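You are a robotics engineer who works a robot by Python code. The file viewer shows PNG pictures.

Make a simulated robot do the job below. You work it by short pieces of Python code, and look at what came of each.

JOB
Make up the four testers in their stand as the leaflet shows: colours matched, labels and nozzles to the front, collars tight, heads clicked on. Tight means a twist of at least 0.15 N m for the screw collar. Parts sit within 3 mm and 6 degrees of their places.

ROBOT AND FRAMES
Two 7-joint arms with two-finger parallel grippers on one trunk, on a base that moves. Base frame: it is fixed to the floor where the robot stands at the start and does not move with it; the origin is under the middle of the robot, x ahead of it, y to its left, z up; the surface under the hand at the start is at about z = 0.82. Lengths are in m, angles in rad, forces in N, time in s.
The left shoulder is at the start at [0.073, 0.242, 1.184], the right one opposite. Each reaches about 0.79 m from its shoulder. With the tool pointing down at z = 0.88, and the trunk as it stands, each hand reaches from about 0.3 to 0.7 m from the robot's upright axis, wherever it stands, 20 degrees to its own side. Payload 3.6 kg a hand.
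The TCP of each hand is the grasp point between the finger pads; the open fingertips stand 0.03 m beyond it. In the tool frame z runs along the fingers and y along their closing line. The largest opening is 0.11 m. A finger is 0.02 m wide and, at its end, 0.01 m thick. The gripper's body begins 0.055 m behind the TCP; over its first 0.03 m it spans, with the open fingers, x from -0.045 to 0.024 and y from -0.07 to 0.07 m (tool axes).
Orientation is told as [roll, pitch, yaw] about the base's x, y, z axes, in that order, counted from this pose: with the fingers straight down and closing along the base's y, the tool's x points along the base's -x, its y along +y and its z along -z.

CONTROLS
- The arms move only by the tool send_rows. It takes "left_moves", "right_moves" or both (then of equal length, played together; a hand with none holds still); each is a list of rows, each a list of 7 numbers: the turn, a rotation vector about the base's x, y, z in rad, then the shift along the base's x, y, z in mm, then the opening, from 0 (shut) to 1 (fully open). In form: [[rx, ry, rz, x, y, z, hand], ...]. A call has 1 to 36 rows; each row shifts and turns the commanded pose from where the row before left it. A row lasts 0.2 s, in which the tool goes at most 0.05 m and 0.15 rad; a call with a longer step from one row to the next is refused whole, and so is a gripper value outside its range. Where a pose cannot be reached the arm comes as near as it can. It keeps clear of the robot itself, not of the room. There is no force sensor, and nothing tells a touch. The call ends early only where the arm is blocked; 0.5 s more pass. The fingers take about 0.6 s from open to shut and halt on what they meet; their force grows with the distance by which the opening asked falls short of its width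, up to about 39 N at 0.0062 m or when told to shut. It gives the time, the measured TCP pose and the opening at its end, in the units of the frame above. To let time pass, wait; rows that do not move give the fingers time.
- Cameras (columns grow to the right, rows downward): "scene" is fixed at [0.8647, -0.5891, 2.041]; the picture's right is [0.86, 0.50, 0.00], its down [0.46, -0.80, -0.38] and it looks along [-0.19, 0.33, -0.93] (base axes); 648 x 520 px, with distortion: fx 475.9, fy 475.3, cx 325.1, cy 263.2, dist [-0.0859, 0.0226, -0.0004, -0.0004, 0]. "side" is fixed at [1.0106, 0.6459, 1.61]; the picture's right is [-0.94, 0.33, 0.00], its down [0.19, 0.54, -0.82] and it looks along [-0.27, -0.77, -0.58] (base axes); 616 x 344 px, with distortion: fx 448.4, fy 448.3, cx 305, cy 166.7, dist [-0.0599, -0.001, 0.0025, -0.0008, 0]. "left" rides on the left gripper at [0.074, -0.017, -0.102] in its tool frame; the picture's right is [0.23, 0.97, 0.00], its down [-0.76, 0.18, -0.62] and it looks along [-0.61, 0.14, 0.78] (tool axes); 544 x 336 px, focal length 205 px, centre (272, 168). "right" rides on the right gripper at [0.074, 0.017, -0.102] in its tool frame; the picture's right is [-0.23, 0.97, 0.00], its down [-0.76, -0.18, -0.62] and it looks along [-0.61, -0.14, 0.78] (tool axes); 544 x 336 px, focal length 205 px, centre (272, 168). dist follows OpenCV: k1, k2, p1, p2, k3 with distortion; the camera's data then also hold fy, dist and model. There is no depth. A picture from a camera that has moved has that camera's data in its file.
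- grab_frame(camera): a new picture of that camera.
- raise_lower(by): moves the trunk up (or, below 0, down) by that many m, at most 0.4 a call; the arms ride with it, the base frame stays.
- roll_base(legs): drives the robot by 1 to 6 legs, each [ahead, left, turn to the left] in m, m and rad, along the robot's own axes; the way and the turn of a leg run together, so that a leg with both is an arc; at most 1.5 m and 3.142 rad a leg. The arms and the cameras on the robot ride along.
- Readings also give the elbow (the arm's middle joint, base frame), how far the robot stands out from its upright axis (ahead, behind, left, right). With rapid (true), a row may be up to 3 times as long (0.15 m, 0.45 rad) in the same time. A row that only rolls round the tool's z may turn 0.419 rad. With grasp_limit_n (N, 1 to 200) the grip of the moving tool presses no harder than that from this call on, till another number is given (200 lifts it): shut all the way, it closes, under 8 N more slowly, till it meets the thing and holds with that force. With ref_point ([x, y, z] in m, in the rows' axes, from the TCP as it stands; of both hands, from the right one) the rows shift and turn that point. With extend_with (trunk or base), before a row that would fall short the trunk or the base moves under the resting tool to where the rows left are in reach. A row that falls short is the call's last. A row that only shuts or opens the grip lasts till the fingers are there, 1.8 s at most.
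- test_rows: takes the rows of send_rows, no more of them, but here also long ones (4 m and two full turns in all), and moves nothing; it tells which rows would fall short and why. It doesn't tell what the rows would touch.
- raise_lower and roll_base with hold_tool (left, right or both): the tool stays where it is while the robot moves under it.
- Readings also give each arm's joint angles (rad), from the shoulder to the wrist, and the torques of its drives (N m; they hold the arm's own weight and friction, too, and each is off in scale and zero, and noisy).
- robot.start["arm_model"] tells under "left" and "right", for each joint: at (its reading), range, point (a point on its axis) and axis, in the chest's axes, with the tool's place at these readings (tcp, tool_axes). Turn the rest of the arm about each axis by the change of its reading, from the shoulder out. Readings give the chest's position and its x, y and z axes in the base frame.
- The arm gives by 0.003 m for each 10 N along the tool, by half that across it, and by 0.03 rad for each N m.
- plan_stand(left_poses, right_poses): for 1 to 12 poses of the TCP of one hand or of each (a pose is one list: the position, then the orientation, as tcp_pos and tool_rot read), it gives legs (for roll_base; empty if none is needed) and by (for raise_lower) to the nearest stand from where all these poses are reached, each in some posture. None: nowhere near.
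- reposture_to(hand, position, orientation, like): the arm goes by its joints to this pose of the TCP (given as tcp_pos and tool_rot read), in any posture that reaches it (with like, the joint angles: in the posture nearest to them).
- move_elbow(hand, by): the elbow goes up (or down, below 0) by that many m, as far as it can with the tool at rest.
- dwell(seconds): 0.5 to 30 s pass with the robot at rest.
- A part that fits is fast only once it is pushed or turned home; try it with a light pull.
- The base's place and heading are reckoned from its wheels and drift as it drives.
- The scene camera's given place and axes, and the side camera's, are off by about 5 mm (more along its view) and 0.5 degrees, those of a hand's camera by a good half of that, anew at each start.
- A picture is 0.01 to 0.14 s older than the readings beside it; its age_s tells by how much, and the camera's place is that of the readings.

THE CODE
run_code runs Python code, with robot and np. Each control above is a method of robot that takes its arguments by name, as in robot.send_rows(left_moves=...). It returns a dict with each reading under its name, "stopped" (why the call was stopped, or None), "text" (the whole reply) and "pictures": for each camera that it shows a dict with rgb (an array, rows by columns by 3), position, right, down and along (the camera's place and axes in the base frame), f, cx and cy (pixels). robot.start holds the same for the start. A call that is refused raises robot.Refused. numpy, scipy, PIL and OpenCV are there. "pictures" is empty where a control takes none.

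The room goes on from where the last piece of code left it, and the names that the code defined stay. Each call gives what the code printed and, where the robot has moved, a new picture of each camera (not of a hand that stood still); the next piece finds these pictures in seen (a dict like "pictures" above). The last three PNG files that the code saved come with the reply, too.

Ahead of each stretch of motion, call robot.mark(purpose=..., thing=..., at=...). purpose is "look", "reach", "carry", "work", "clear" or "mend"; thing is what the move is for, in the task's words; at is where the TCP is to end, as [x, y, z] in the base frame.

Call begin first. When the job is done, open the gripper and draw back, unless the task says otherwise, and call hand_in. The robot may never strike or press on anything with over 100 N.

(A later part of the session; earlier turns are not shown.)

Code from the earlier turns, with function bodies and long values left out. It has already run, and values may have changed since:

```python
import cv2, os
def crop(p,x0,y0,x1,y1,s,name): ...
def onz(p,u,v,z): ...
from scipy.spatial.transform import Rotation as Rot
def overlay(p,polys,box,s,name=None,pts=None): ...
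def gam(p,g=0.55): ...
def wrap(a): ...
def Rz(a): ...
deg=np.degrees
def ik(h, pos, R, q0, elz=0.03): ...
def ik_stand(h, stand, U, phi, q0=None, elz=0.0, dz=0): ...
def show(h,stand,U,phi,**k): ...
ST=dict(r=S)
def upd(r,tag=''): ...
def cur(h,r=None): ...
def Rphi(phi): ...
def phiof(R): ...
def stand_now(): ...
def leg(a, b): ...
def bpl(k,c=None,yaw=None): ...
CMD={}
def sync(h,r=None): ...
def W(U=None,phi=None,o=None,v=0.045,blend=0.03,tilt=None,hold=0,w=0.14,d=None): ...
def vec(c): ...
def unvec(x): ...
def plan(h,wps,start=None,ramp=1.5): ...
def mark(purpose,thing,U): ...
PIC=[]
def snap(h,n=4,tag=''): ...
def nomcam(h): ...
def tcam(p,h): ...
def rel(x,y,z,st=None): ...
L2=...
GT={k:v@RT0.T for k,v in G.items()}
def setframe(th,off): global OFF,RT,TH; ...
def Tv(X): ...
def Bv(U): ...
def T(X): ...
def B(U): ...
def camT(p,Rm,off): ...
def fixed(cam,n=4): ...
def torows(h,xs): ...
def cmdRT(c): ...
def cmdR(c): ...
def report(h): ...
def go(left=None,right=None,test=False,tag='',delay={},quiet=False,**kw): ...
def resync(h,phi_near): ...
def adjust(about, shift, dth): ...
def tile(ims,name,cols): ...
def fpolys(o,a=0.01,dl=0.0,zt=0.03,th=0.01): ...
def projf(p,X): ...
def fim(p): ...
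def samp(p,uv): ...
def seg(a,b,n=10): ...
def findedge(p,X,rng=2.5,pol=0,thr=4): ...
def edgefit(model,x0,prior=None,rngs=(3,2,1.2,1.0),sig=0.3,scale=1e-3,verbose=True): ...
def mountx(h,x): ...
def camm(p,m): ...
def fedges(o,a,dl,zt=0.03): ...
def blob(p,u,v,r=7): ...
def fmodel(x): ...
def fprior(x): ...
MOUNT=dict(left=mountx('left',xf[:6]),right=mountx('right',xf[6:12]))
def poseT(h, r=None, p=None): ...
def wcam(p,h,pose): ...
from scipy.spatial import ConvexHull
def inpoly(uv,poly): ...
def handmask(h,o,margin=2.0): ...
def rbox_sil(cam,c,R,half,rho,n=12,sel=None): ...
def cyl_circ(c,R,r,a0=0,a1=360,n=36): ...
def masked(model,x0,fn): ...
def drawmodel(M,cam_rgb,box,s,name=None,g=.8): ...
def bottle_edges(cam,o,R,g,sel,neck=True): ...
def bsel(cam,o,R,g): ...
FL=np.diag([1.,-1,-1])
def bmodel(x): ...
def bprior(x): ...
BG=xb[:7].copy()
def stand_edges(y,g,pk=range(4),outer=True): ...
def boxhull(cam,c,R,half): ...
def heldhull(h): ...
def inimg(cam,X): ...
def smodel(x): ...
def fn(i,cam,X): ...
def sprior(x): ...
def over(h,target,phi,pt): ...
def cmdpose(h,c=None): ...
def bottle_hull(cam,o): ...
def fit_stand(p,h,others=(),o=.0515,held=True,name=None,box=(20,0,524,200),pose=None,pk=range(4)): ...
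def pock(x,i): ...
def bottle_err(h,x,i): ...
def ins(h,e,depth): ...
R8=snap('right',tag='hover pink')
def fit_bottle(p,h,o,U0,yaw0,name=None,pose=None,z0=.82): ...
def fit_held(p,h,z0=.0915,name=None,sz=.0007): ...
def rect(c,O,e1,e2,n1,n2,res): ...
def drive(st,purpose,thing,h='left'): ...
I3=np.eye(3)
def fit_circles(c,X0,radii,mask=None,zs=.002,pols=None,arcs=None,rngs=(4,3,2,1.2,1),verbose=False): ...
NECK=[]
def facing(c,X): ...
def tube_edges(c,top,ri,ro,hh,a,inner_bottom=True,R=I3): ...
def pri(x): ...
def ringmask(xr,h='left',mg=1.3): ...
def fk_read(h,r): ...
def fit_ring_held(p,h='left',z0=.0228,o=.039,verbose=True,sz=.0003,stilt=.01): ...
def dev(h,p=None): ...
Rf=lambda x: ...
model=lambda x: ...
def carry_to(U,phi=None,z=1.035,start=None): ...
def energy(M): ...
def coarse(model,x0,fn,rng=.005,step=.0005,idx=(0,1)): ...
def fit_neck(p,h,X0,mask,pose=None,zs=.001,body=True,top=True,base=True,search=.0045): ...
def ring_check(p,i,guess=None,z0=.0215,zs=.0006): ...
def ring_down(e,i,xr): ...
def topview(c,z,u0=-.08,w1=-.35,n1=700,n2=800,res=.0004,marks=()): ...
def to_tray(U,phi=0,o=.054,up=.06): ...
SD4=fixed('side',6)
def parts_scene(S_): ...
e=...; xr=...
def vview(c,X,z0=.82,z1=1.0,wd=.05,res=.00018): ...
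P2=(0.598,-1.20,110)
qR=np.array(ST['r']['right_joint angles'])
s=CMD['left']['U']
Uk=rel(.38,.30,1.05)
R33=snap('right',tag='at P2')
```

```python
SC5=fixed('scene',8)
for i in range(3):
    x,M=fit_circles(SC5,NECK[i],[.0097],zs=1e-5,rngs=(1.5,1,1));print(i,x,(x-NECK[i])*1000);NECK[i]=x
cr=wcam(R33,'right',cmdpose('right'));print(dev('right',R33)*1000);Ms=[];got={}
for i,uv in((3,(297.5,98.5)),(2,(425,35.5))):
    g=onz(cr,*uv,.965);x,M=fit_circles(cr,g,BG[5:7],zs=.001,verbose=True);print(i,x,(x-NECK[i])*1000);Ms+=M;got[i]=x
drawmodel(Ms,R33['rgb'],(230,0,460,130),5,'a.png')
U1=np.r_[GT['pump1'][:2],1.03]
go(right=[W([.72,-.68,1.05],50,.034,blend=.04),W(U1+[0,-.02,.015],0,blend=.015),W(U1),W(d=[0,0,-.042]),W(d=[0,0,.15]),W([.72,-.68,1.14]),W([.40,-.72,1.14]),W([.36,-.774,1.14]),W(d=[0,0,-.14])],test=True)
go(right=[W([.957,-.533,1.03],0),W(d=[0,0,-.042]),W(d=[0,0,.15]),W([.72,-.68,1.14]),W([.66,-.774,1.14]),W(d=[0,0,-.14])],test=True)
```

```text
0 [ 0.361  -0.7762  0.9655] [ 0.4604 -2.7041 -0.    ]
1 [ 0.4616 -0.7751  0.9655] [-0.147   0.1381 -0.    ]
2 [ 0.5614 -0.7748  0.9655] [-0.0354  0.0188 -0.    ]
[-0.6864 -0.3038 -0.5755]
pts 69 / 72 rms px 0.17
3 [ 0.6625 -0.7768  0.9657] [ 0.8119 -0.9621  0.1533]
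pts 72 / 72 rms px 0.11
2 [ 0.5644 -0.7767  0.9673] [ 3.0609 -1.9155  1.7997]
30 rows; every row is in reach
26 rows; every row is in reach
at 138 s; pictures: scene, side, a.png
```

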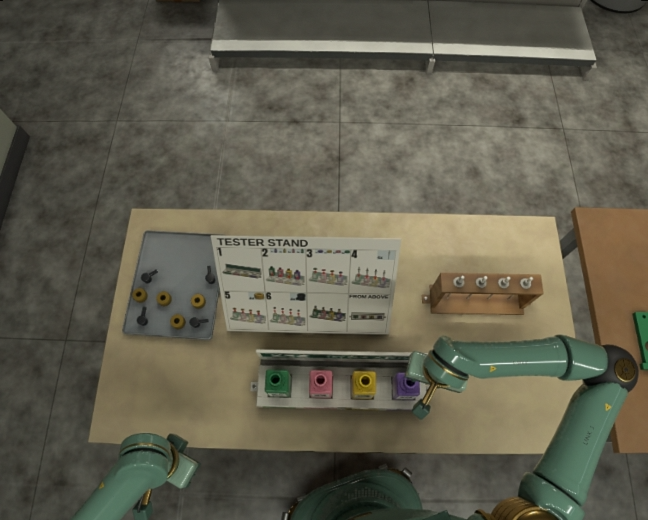

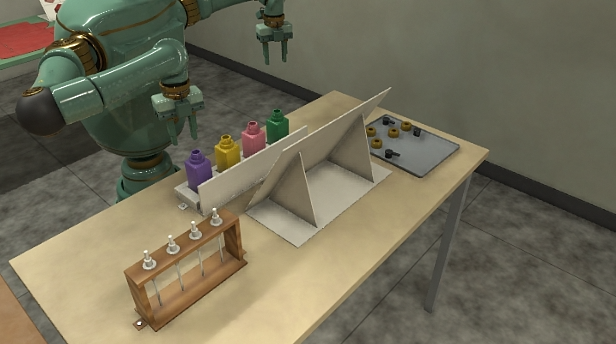

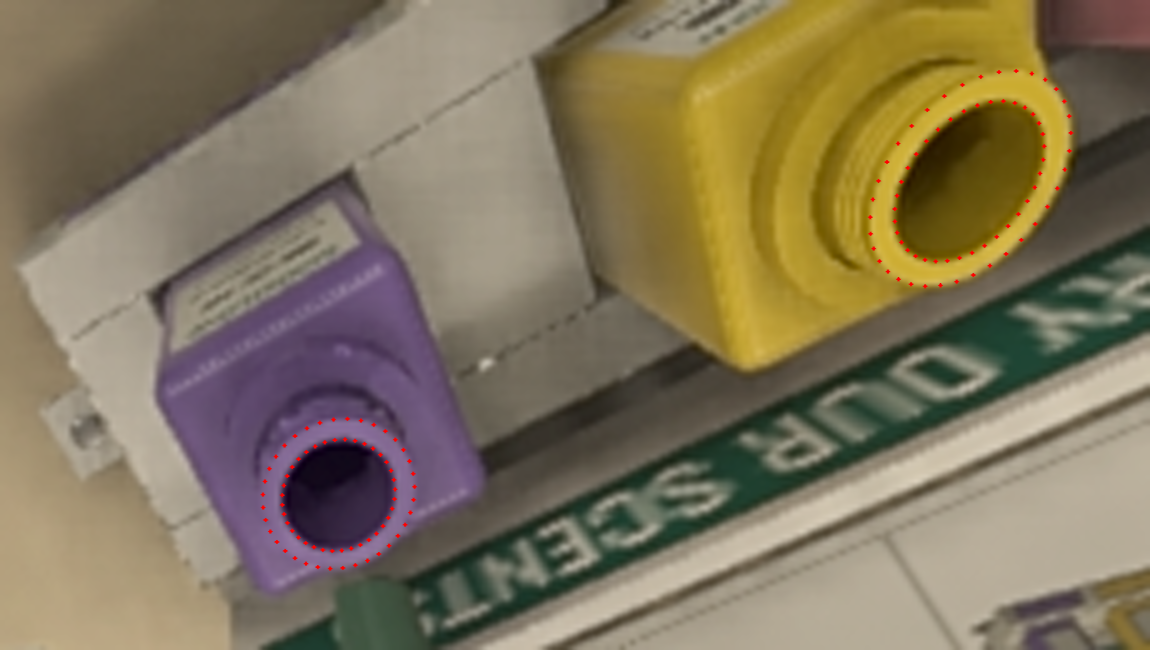

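```python
adjust([.66,-.775,0],[-.0008,.001,0],0)
U1=np.r_[GT['pump1'][:2],1.027]
mark('reach','first pump',U1-[0,0,.039])
go(right=[W([.73,-.67,1.05],40,.032,blend=.05),W(U1+[0,0,.018],0,blend=.015),W(U1,v=.008)],tag='hover pump1')
R34=snap('right',tag='hover pump1');print(dev('right',R34)*1000);crop(gam(R34,.8),200,70,360,200,8,'a.png')
```

```text
right t=140.6 T [ 0.79   -0.535   1.0254] phi 0.06 tilt [ 0.   -0.11] open 0.0328 q [1.77, 0.93, -1.546, 1.272, -2.231, 2.016, -1.546] tau [14.56, -0.98, 6.25, -0.27, 0.11, -0.07, -0.13] elbowT [ 0.952 -0.774  1.194]
   meas-cmd mm [-1.4 -1.6 -1.6] rot deg [-0.11 -0.    0.06]
[-1.5331 -1.3864 -1.0619]
at 141 s; pictures: scene, right, side, a.png
```

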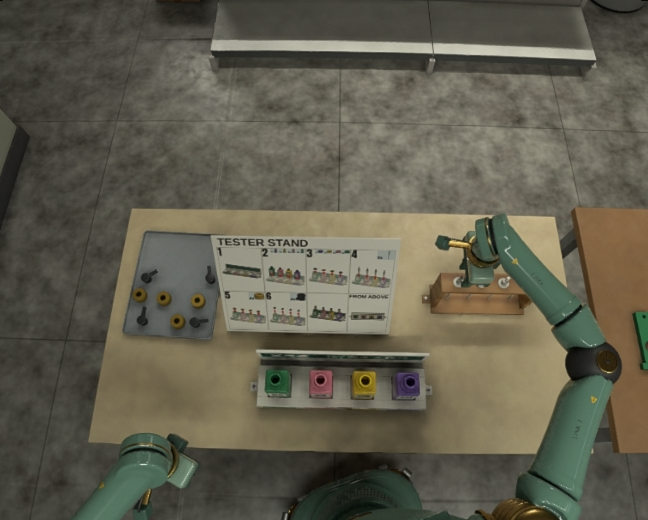

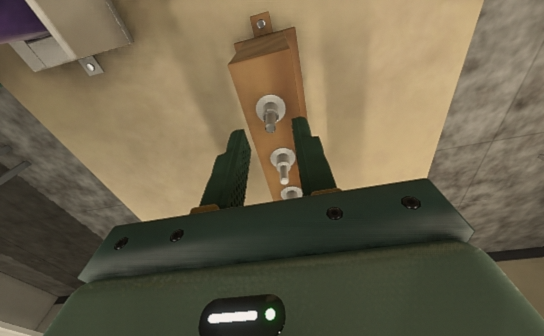

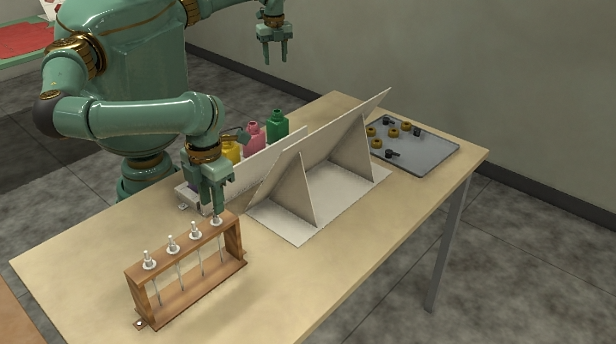

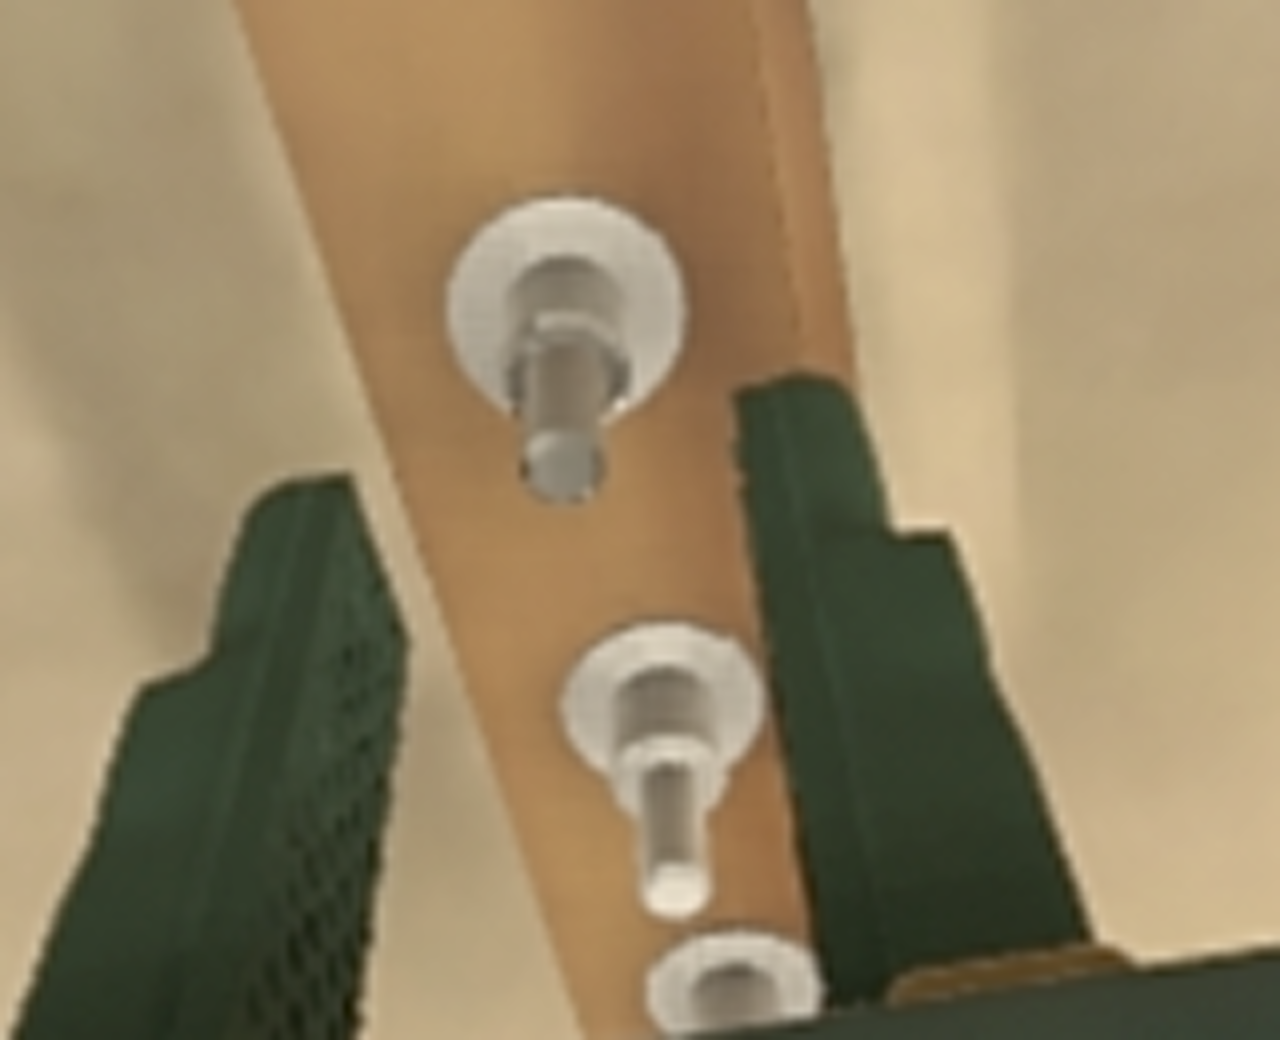

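```python
def pump_edges(f,g,a,R=I3,stem=True):
    rf,rb,hb,rs,hs=g
    E=[cyl_circ(f,R,rf,a-135,a+135,30),cyl_circ(f,R,rb,a-70,a+70,10)]
    if stem: E+=[cyl_circ(f+R[:,2]*hb,R,rb,a-60,a+60,8),cyl_circ(f+R[:,2]*hs,R,rs,0,340,18)]
    return E
cr=wcam(R34,'right',cmdpose('right'));hmk=handmask('right',.0328)
f0=[onz(cr,200+u/8,70+v/8,.955) for u,v in((566,313),(664,708),(735,998))];print(f0)
def model(x):
    out=[]
    for i in range(3): out+=[(cr,e) for e in pump_edges(np.r_[x[6+2*i:8+2*i],x[5]],x[:5],facing(cr,f0[i]),stem=i<2)]
    return out
x0=np.r_[.013,.0065,.016,.00375,.0355,.955,np.concatenate([f[:2] for f in f0])]
m=masked(model,x0,lambda i,cam,X:hmk(projf(cam,X)))
xq,sq=edgefit(m,x0,lambda x:np.r_[(x[8]-x[6]-.0553)/.0004,(x[10]-x[8]-.0553)/.0004],rngs=(2,1.5,1,1));print(xq*1000,'\n',sq*1000)
drawmodel(m(xq),R34['rgb'],(235,85,325,205),7,'a.png');
```

```text
[array([ 0.7892, -0.5327,  0.955 ]), array([ 0.8443, -0.5325,  0.955 ]), array([ 0.8999, -0.5324,  0.955 ])]
pts 149 / 152 rms px 0.14
[  13.1541    6.8452   14.6623    3.9497   35.1421  953.6257  790.1239 -532.9555  845.4354 -532.7516  900.724  -532.6876] 
 [0.0821 0.0858 0.2241 0.0585 0.2348 0.9161 0.3865 0.1048 0.6734 0.1125 0.94   0.1594]
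at 141 s; pictures: a.png
```

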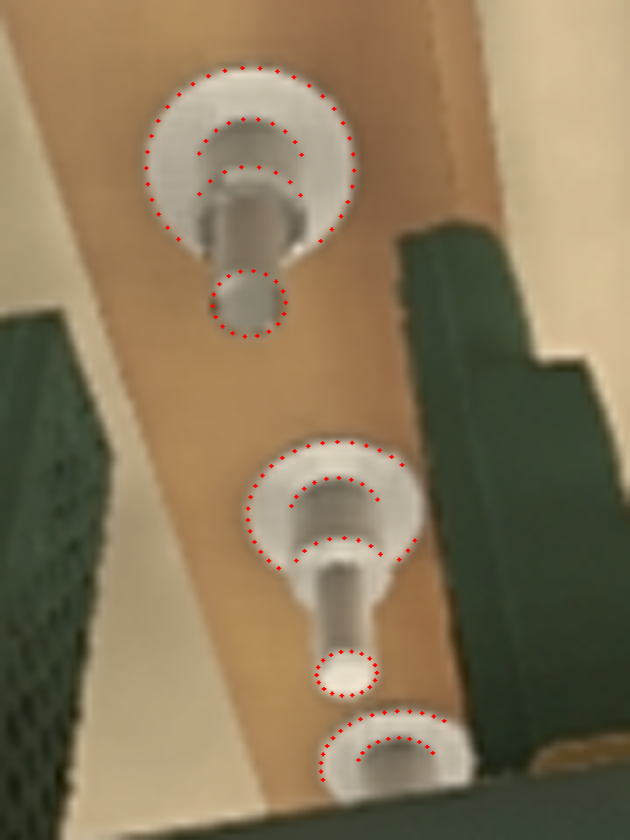

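```python
PG=xq[:5].copy();PUMP=[np.array([.7896+.0553*i,-.5336+.0001*i,.954]) for i in range(4)]
def fit_pump_tool(p,o,z0=.0335,sz=.001,search=.003,stilt=.01):
    c=tcam(p,'right');hm_=handmask('right',o+.001,margin=1.0);x0=np.array([0,0,z0,0,0.])
    Rf=lambda x:Rot.from_rotvec([x[3],x[4],0]).as_matrix()@FL
    model=lambda x:[(c,e) for e in pump_edges(x[:3],PG,-13,Rf(x))]
    fn=lambda i,cam,X:hm_(projf(cam,X))
    x=coarse(model,x0,fn,search) if search else x0;m=masked(model,x,fn)
    x,s=edgefit(m,x,lambda x:np.r_[(x[2]-z0)/sz,x[3:5]/stilt],rngs=(1.5,1.2,1))
    print('flange in tool mm',np.round(x[:3]*1000,2),'tilt deg',np.round(deg(x[3:]),2));return x,m(x)
Ug=PUMP[0]+[0,0,.0338]
go(right=[W(Ug,v=.012,hold=1)],tag='at pump1')
p=snap('right',tag='at pump1');x,M=fit_pump_tool(p,.0328);a=drawmodel(M,p['rgb'],(225,95,315,195),6)
if abs(x[1])<.0012 and abs(x[0])<.003:
    go(right=[W(o=0)],tag='grip pump1',grasp_limit_n=25)
    R35=snap('right',tag='grip pump1');xp,M=fit_pump_tool(R35,.013);tile([a,drawmodel(M,R35['rgb'],(225,95,315,195),6)],'a.png',2)
else: tile([a],'a.png',1)
```

```text
right t=141.9 T [ 0.7888 -0.534   0.9862] phi 0.11 tilt [-0.06 -0.17] open 0.0328 q [1.676, 0.927, -1.527, 1.271, -2.215, 1.916, -1.494] tau [15.63, -0.13, 6.07, -0.31, 0.09, 0.03, -0.14] elbowT [ 0.953 -0.774  1.178]
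   meas-cmd mm [-0.8 -0.4 -1.6] rot deg [-0.17  0.06  0.11]
pts 61 / 66 rms px 0.17
flange in tool mm [-0.06 -0.9  33.31] tilt deg [-0.16  0.36]
right t=143.3 T [ 0.789  -0.5339  0.9867] phi -0.23 tilt [-0.   -0.23] open 0.0128 q [1.677, 0.923, -1.529, 1.264, -2.215, 1.92, -1.494] tau [14.98, -0.27, 5.65, -0.2, 0.07, -0.13, -0.15] elbowT [ 0.952 -0.771  1.177]
   meas-cmd mm [-0.6 -0.3 -1.1] rot deg [-0.23  0.   -0.23]
pts 34 / 36 rms px 0.18
flange in tool mm [ 0.12 -0.47 34.43] tilt deg [-0.21  0.07]
at 143 s; pictures: scene, right, side, a.png
```

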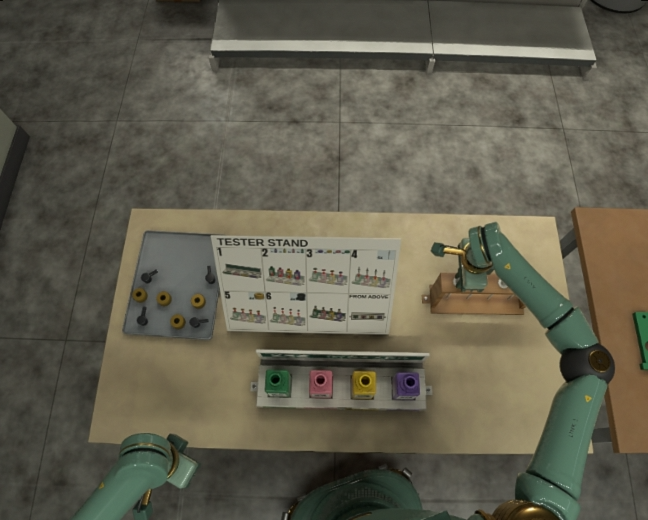

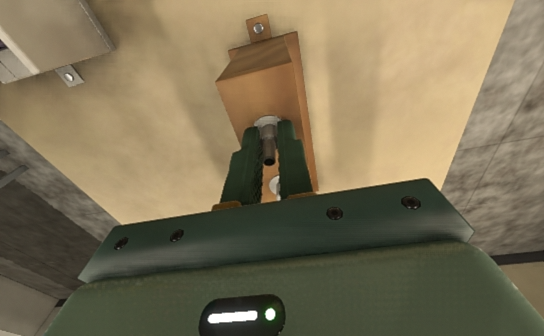

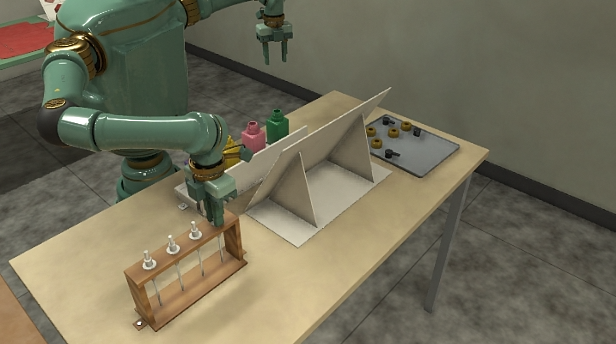

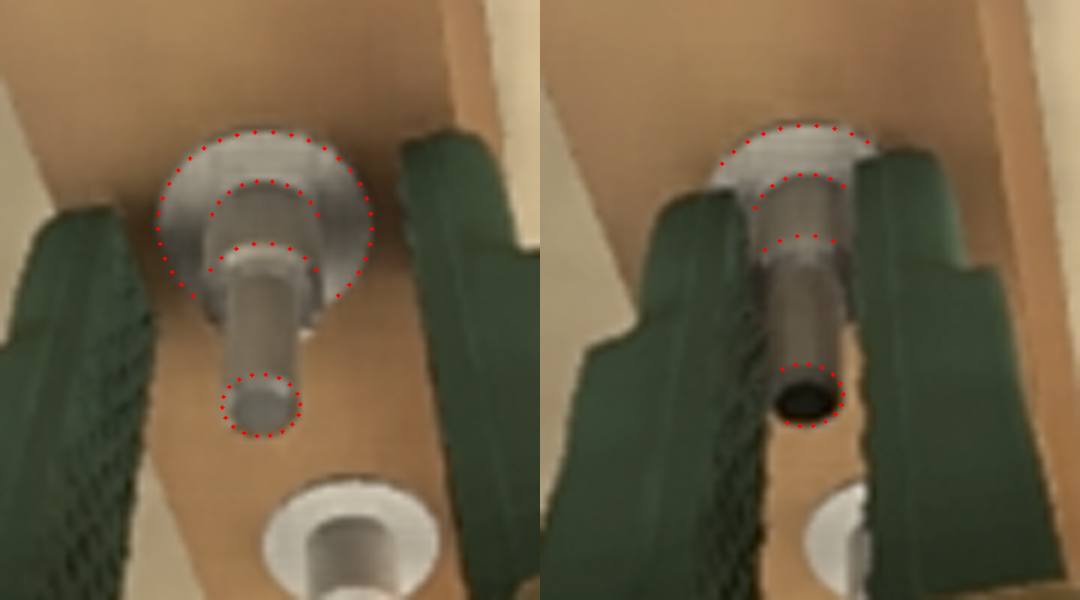

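```python
ZP=1.139
def pump_carry(i):
    s=CMD['right']['U'];n=NECK[i]
    wp=[W([s[0],s[1],s[2]+.04],v=.015,blend=0),W([s[0],s[1],ZP],v=.035,blend=.012),W([min(s[0],.76),-.66,ZP],blend=.05)]
    if n[0]<.6: wp.append(W([n[0]+.05,-.735,ZP],blend=.04))
    return wp+[W([n[0],n[1],ZP],v=.03,hold=1)]
NECK[0]=np.array([.3608,-.775,.9655])
wp=pump_carry(0)
if go(right=wp,test=True):
    mark('carry','first pump',np.r_[NECK[0][:2],1.0]);go(right=wp,tag='pump over 0')
    R36=snap('right',tag='pump over 0');print(dev('right',R36)*1000);crop(gam(R36,.8),215,30,335,180,7,'a.png')
```

```text
21 rows; every row is in reach
right t=147.8 T [ 0.3583 -0.7726  1.138 ] phi -0.23 tilt [-0.   -0.17] open 0.0128 q [1.946, -0.129, -1.391, 1.072, -2.26, 2.274, -0.799] tau [15.13, 2.03, 5.82, -0.55, 0.11, -0.06, -0.07] elbowT [ 0.64  -0.796  1.257]
   meas-cmd mm [-2.5  2.4 -1. ] rot deg [-0.17  0.   -0.23]
[-1.9008  1.4091 -1.4982]
at 148 s; pictures: scene, right, side, a.png
```

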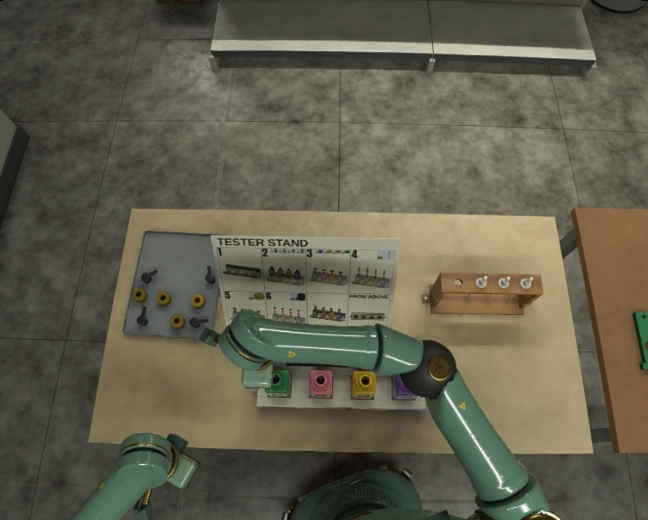

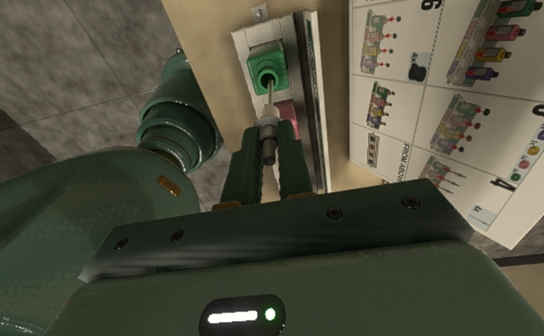

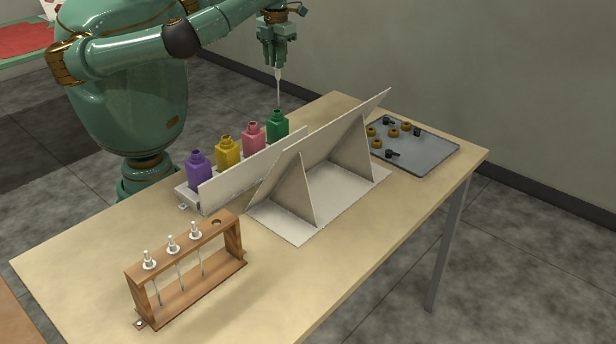

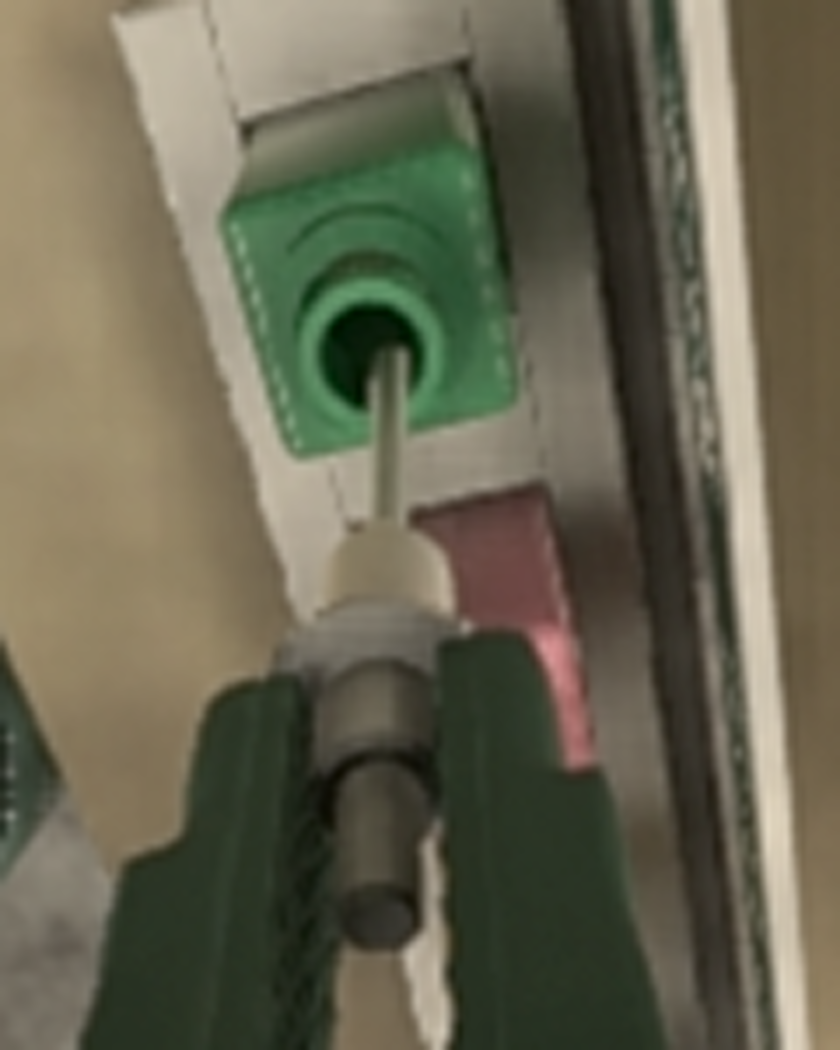

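```python
def pump_mask(h='right',zhide=.165):
    c=camm(L2,MOUNT[h]);hs=[]
    for z0,z1,r in((.03,.04,.0135),(.035,.068,.009),(.06,zhide,.0045)):
        uv=projf(c,np.vstack([cyl_circ(np.array([0,0,z]),I3,r) for z in(z0,z1)]));hs.append(uv[ConvexHull(uv).vertices])
    return lambda uv:np.all([inpoly(uv,q)<-1 for q in hs],0)
def tube_fit(p):
    c=tcam(p,'right');x0=np.array([0,0.,0,0])
    def model(x):
        A=np.array([x[0],x[1],.085]);Bp=np.array([x[2],x[3],.158]);n=np.cross(Bp-A,A-c['position']);n/=np.linalg.norm(n)
        return [(c,seg(A+(Bp-A)*.15,Bp,12)+s*.0025*n) for s in(1,-1)]
    x,s=edgefit(model,x0,lambda x:np.r_[x[0]/.001,x[2]/.001],rngs=(2,1.5,1),verbose=False);return x
def pump_check(p,i):
    dv=dev('right',p);hm_=handmask('right',.013);pm=pump_mask()
    xn,M=fit_neck(p,'right',np.r_[NECK[i][:2],.965]-dv,lambda uv:hm_(uv)&pm(uv),zs=.0007,base=False)
    xt=tube_fit(p);t,R=cmdpose('right');print('dev',np.round(dv*1000,1),'tube y mm',np.round(xt[[1,3]]*1000,2),'tcp-neck',np.round((t-xn[:3])*1000,2),'true neck',xn[:3]+dv)
    c=tcam(p,'right');M.append((c,cyl_circ(np.array([0,xt[3],.1603]),I3,.0025,0,350,12)))
    drawmodel(M,p['rgb'],(230,30,320,130),7,'a.png');return xn,dv,xt
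xn,dv,xt=pump_check(R36,0)
print('tip in tool',onz(tcam(R36,'right'),215+391/7,30+359/7,.1603))
sdn=fixed('side',6);t,R=cmdpose('right');overlay(sdn,[(np.array([t+dv+R@[0,0,z] for z in(0,.1603)]),(255,0,0))],(255,45,300,130),9,'b.png');
```

```text
pts 113 / 113 rms px 0.17
neck [ 0.3625 -0.779   0.9663] yaw -0.12 sd [0.14 0.07 0.5 ]
dev [-1.9  1.4 -1.5] tube y mm [ 0.8  -1.87] tcp-neck [ -1.7    3.98 172.74] true neck [ 0.3606 -0.7776  0.9648]
tip in tool [0.0006 0.0001 0.1603]
at 148 s; pictures: a.png, b.png
```

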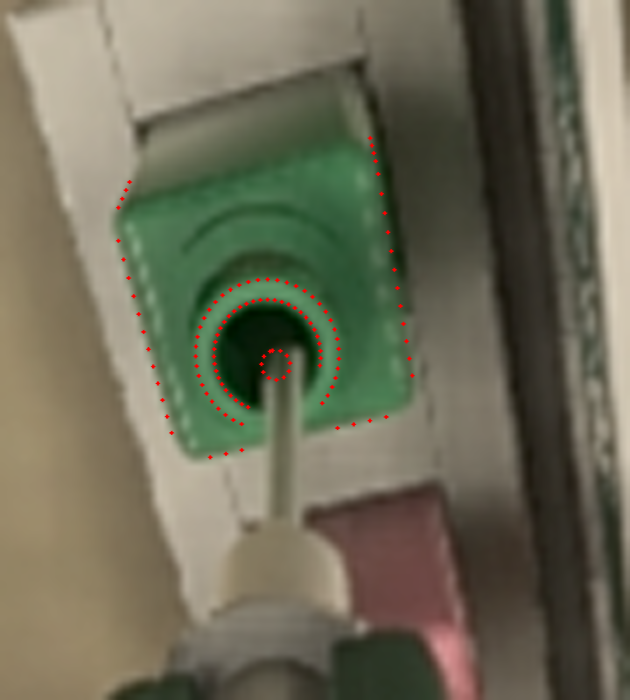

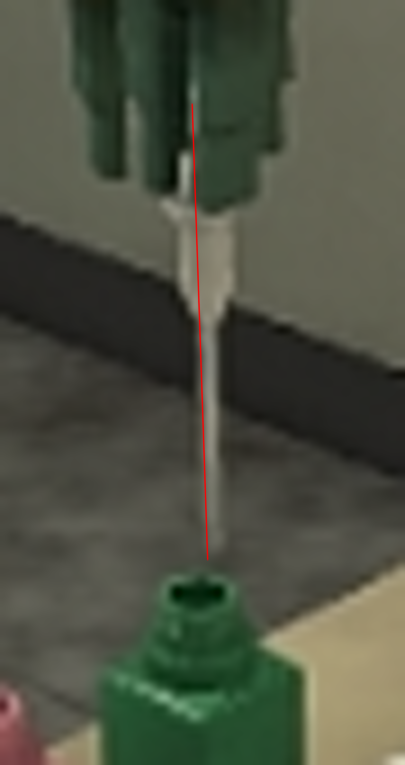

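```python
def pump_mid(xn,dv):
    tg=xn[:2]+dv[:2]*.5
    go(right=[W([tg[0],tg[1],1.128],v=.012,blend=.005),W([tg[0],tg[1],1.041],v=.022,hold=1)],tag='pump mid')
    p=snap('right',tag='pump mid');dv=dev('right',p);hm_=handmask('right',.013);pm=pump_mask(zhide=.078)
    x,M=fit_neck(p,'right',np.r_[xn[:2],.965-dv[2]],lambda uv:hm_(uv)&pm(uv),zs=.0006,base=False,search=.003)
    t,R=cmdpose('right');print('dev',np.round(dv*1000,1),'tcp-neck',np.round((t-x[:3])*1000,2))
    drawmodel(M,p['rgb'],(220,40,325,150),7,'a.png');return x,dv
xn2,dv2=pump_mid(xn,dv)
```

```text
right t=149.6 T [ 0.3599 -0.7777  1.0394] phi -0.23 tilt [-0.   -0.17] open 0.0126 q [1.717, -0.086, -1.41, 1.225, -2.358, 2.133, -0.641] tau [16.46, 0.27, 6.28, 0.2, 0.15, 0.06, -0.1] elbowT [ 0.647 -0.781  1.188]
   meas-cmd mm [-1.7  0.6 -1.6] rot deg [-0.17  0.   -0.23]
pts 72 / 85 rms px 0.20
neck [ 0.3621 -0.7769  0.9659] yaw -0.16 sd [0.13 0.05 0.36]
dev [-1.4 -0.4 -1.3] tcp-neck [-0.56 -1.39 75.1 ]
at 150 s; pictures: scene, right, side, a.png
```

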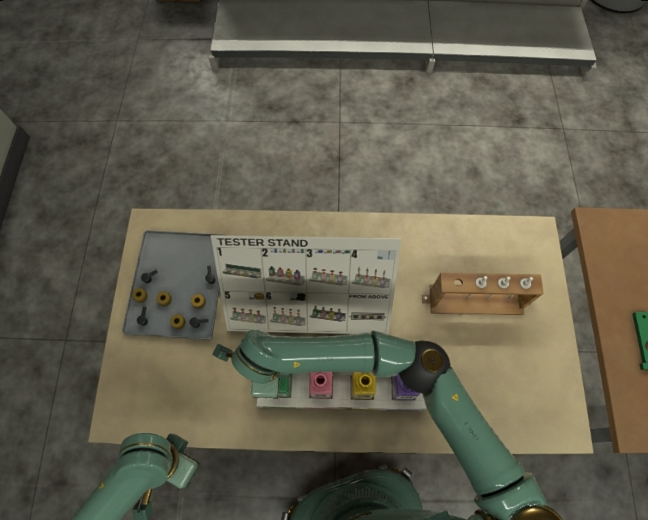

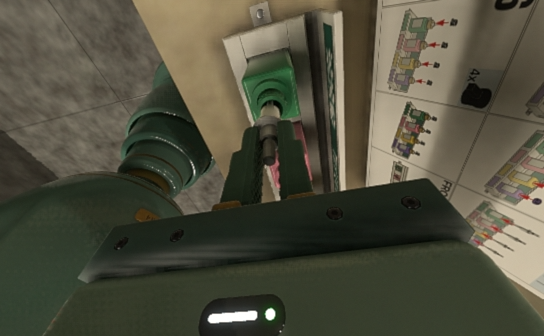

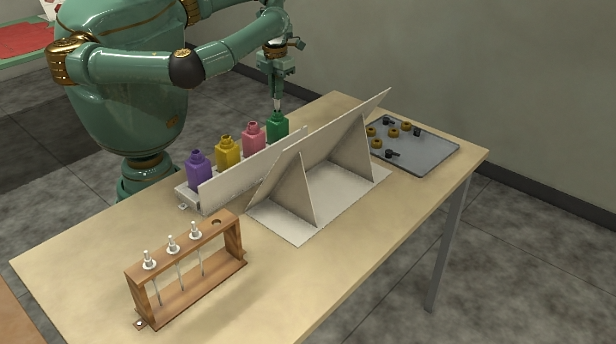

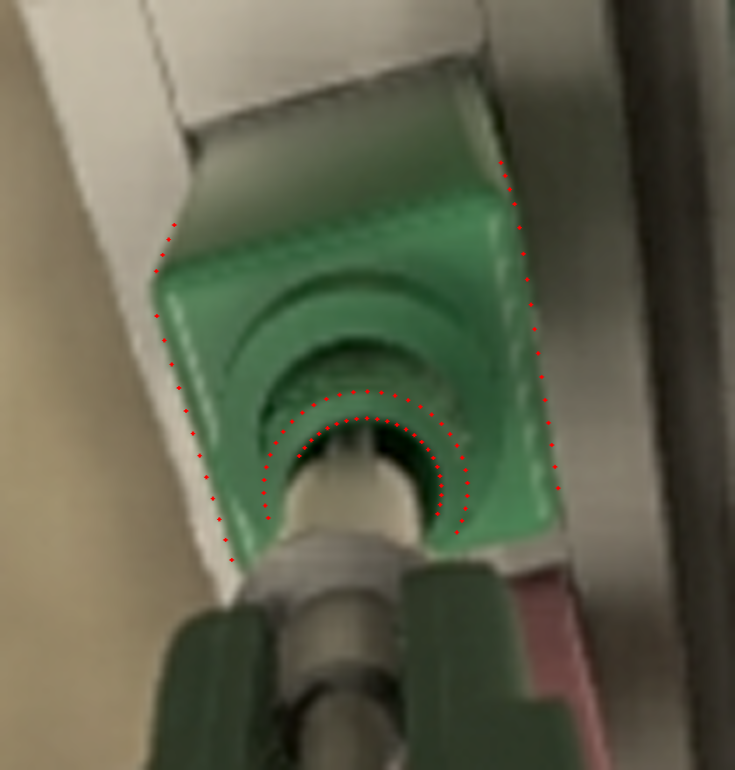

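```python
def pump_seat(xn,zf=.0362):
    go(right=[W([xn[0],xn[1]+.0002,1.037],v=.004,blend=.002),W([xn[0],xn[1]+.0002,xn[2]+zf],v=.011,hold=1)],tag='pump seat')
    p=snap('right',tag='pump seat');dv=dev('right',p);print('dev',np.round(dv*1000,1));return p,dv
p,dv=pump_seat(xn2)
ims=[p]
if dv[2]<.002:
    go(right=[W(o=.032,hold=1)],tag='pump release',quiet=True);ims.append(snap('right',tag='pump released 0'))
tile([cv2.resize(gam(p,.7)['rgb'][70:185,220:320],None,fx=6,fy=6,interpolation=cv2.INTER_CUBIC) for p in ims],'a.png',2)
```

```text
right t=151.3 T [ 0.3598 -0.7772  1.0014] phi -0.23 tilt [-0.   -0.17] open 0.0126 q [1.644, -0.08, -1.438, 1.232, -2.381, 2.065, -0.607] tau [15.83, -1.19, 6.08, 0.61, 0.03, -0.03, -0.03] elbowT [ 0.649 -0.778  1.166]
   meas-cmd mm [-2.3 -0.5 -0.7] rot deg [-0.17  0.   -0.23]
dev [-2.  -0.6 -0.7]
at 152 s; pictures: scene, right, side, a.png
```

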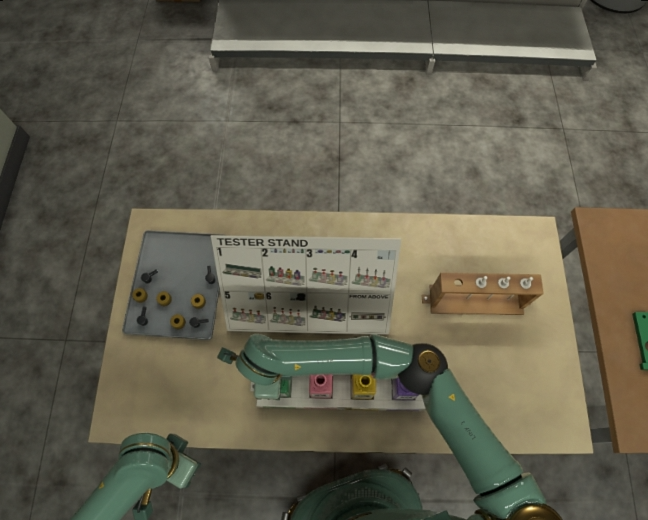

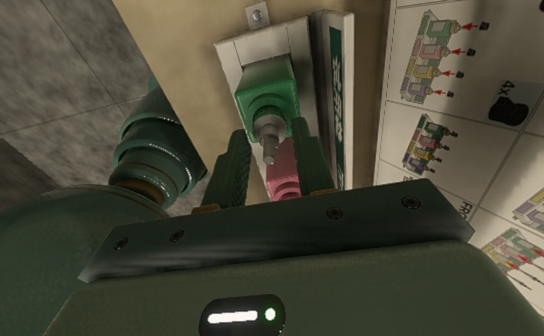

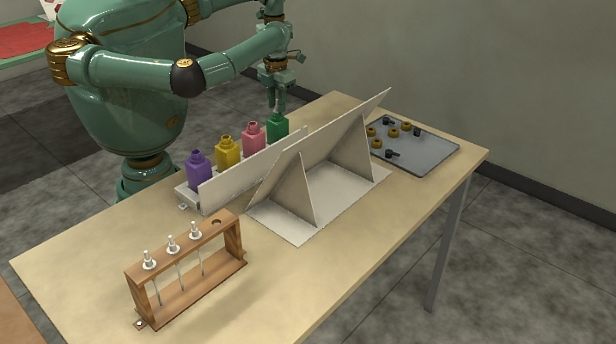

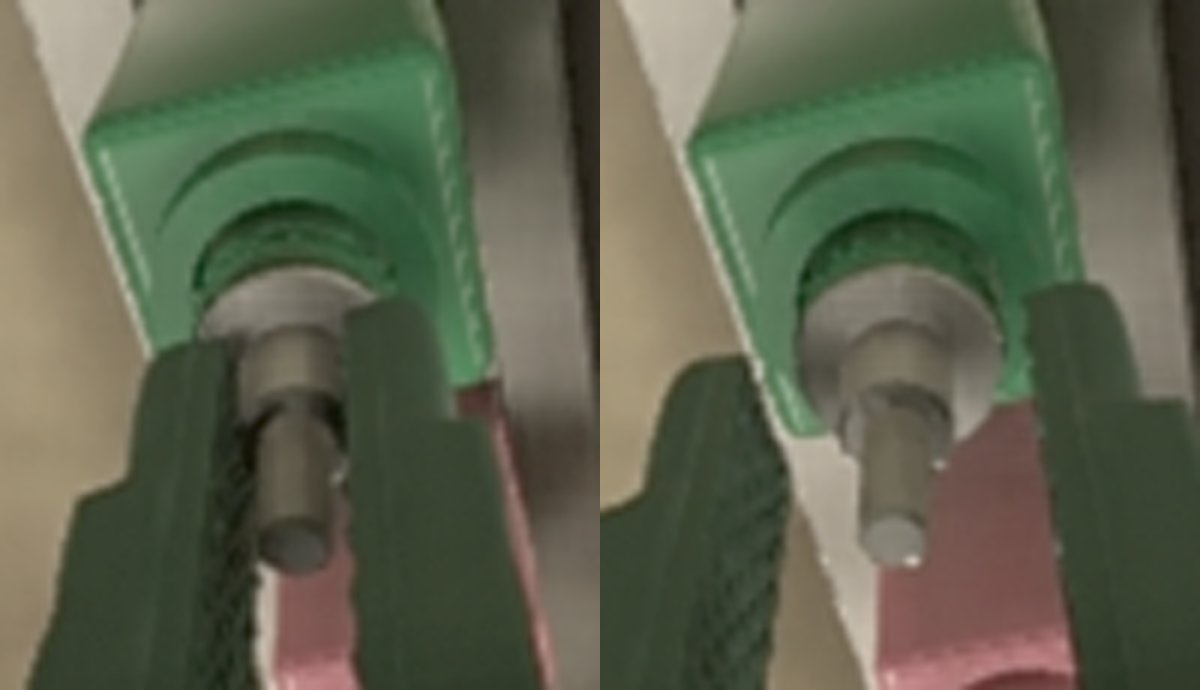

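```python
def pump_fetch(j,name):
    s=CMD['right']['U'];Ug=PUMP[j]+[0,-.0006,.0338]
    wp=[W([s[0],s[1],1.052],blend=.015),W([max(s[0]+.05,.76),-.66,1.052],blend=.06),W([Ug[0],Ug[1],1.045],blend=.015),W(Ug,v=.014,hold=1)]
    if not go(right=wp,test=True): return None
    mark('reach',name,Ug);go(right=wp,tag='at '+name)
    p=snap('right',tag='at '+name);x,M=fit_pump_tool(p,.032);a=drawmodel(M,p['rgb'],(225,95,315,195),4)
    if abs(x[1])>.003 or abs(x[0])>.004 or x[2]<.031: tile([a],'b.png',1);return None
    if abs(x[1])>.0012: go(right=[W(d=[-x[0]*.8,x[1]*.8,0],v=.004,blend=-1),W(o=0)],tag='grip '+name)
    else: go(right=[W(o=0)],tag='grip '+name)
    p=snap('right',tag='grip '+name);xp,M=fit_pump_tool(p,.013);tile([a,drawmodel(M,p['rgb'],(225,95,315,195),4)],'b.png',2)
    return xp if .011<ST['r']['right_opening']<.0145 else None
def pump_over(i,name):
    wp=pump_carry(i)
    if go(right=wp,test=True):
        mark('carry',name,np.r_[NECK[i][:2],1.0]);go(right=wp,tag='pump over %d'%i)
        p=snap('right',tag='pump over %d'%i);return pump_check(p,i)
xp=pump_fetch(1,'second pump')
if xp is not None: xn,dv,xt=pump_over(1,'second pump')
```

```text
20 rows; every row is in reach
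right t=156.7 T [ 0.8447 -0.5366  0.9889] phi -0.23 tilt [ 0.11 -0.23] open 0.0313 q [1.663, 1.037, -1.501, 1.274, -2.231, 1.934, -1.604] tau [13.63, -0.06, 6.23, -0.13, 0.1, -0.02, -0.1] elbowT [ 0.978 -0.79   1.177]
   meas-cmd mm [-0.2 -2.5  1.1] rot deg [-0.23 -0.11 -0.23]
pts 63 / 66 rms px 0.20
flange in tool mm [ 1.11  1.34 34.94] tilt deg [-0.26  0.17]
right t=158.3 T [ 0.8437 -0.5353  0.9873] phi -0.35 tilt [ 0.06 -0.06] open 0.0127 q [1.663, 1.031, -1.501, 1.271, -2.231, 1.93, -1.6] tau [14.2, 0.49, 6.15, -0.04, 0.07, -0.01, -0.14] elbowT [ 0.979 -0.791  1.178]
   meas-cmd mm [-0.3 -2.3 -0.5] rot deg [-0.06 -0.06 -0.35]
pts 36 / 37 rms px 0.17
flange in tool mm [ 0.15 -0.26 34.89] tilt deg [-0.48 -0.04]
20 rows; every row is in reach
right t=162.7 T [ 0.458  -0.7745  1.1393] phi -0.35 tilt [-0.   -0.06] open 0.0127 q [1.873, 0.201, -1.295, 1.562, -2.323, 2.396, -0.714] tau [15.63, 0.07, 6.38, -0.66, 0.13, 0.04, -0.05] elbowT [ 0.732 -0.754  1.24 ]
   meas-cmd mm [-3.6  0.6  0.3] rot deg [-0.06  0.   -0.35]
pts 112 / 113 rms px 0.17
neck [ 0.4639 -0.7769  0.965 ] yaw -0.58 sd [0.14 0.06 0.51]
dev [-3.   0.9  0.3] tube y mm [0.85 0.38] tcp-neck [ -2.27   1.77 174.04] true neck [ 0.4608 -0.7759  0.9652]
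at 163 s; pictures: scene, right, side, b.png, a.png
```

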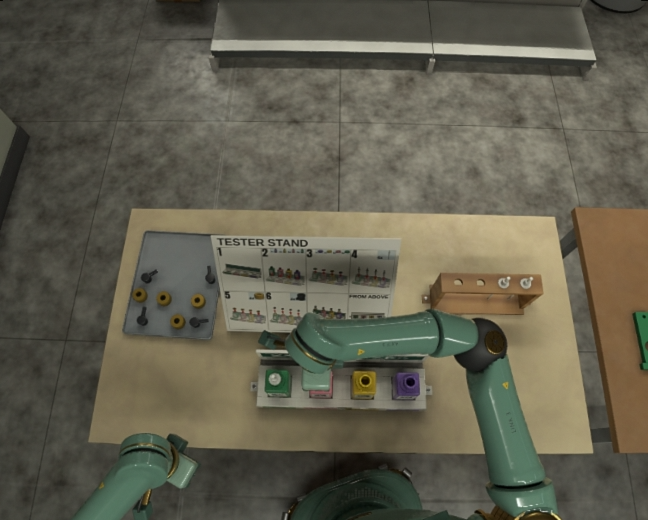

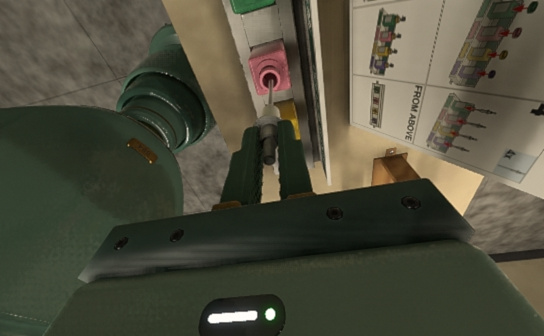

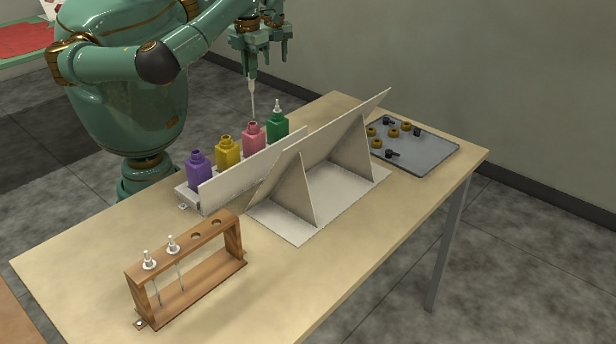

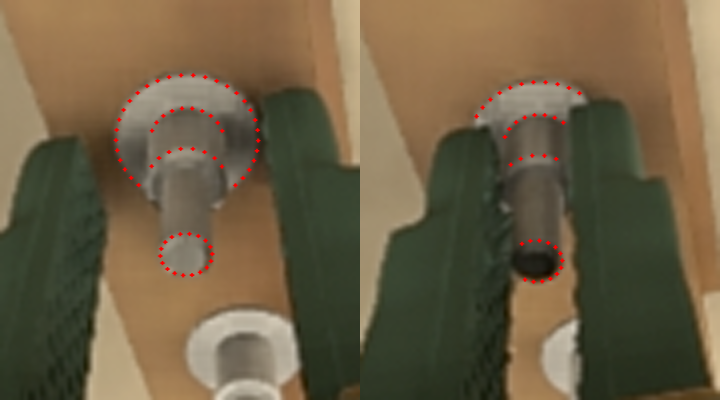

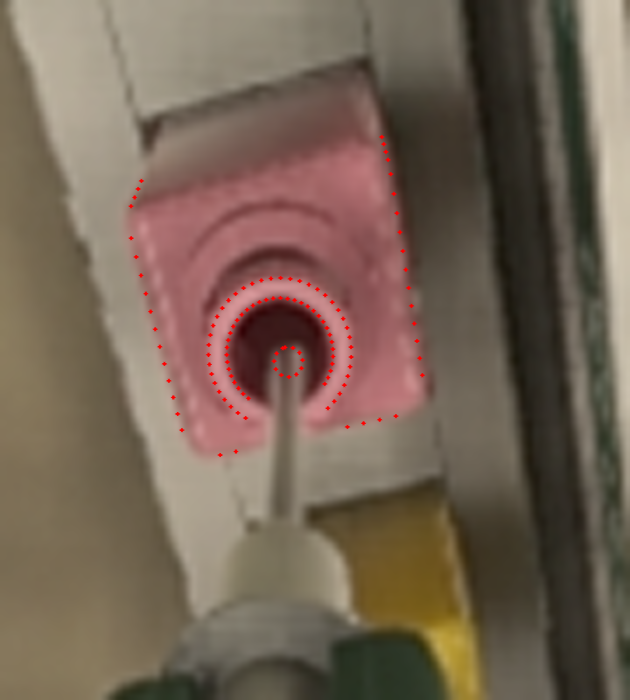

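```python
def pump_insert(xn,dv,xp,i):
    tg=xn[:2]+dv[:2]-[-.0016,-.0005]
    go(right=[W([tg[0],tg[1],1.128],v=.012,blend=.005),W([tg[0],tg[1],1.041],v=.022,hold=1)],tag='pump mid',quiet=True)
    p=snap('right',tag='pump mid');dv=dev('right',p);hm_=handmask('right',.013);pm=pump_mask(zhide=.078)
    x,M=fit_neck(p,'right',np.r_[tg,.965-dv[2]],lambda uv:hm_(uv)&pm(uv),zs=.0006,base=False,search=.003)
    t,R=cmdpose('right');print('dev',np.round(dv*1000,1),'tcp-neck',np.round((t-x[:3])*1000,2))
    ims=[drawmodel(M,p['rgb'],(220,50,320,165),4)];ok=False
    if np.abs(t-x[:3])[:2].max()<.003:
        x[0]+=xp[0]*.5
        p,dv=pump_seat(x,xp[2]+.0015)
        if dv[2]<.002: go(right=[W(o=.032,hold=1)],tag='pump release',quiet=True);p=snap('right',tag='pump released %d'%i);ok=True
        ims.append(cv2.resize(gam(p,.7)['rgb'][70:185,220:320],None,fx=4,fy=4,interpolation=cv2.INTER_CUBIC))
    tile(ims,'c.png',2);return ok
pump_insert(xn,dv,xp,1)
```

```text
pts 71 / 84 rms px 0.21
neck [ 0.4638 -0.7752  0.9643] yaw -0.11 sd [0.14 0.06 0.39]
dev [-2.4 -0.7  0.9] tcp-neck [-1.38 -0.21 76.74]
right t=166.0 T [ 0.4627 -0.7754  0.9986] phi -0.35 tilt [ 0.06 -0.06] open 0.0127 q [1.559, 0.25, -1.368, 1.696, -2.468, 2.18, -0.557] tau [14.95, -0.41, 6.38, 1.18, -0.01, -0.11, -0.06] elbowT [ 0.745 -0.747  1.14 ]
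   meas-cmd mm [-1.2 -0.4 -2.1] rot deg [-0.06 -0.06 -0.35]
dev [-1.3 -0.9 -1.1]
at 167 s; pictures: scene, right, side, c.png
```

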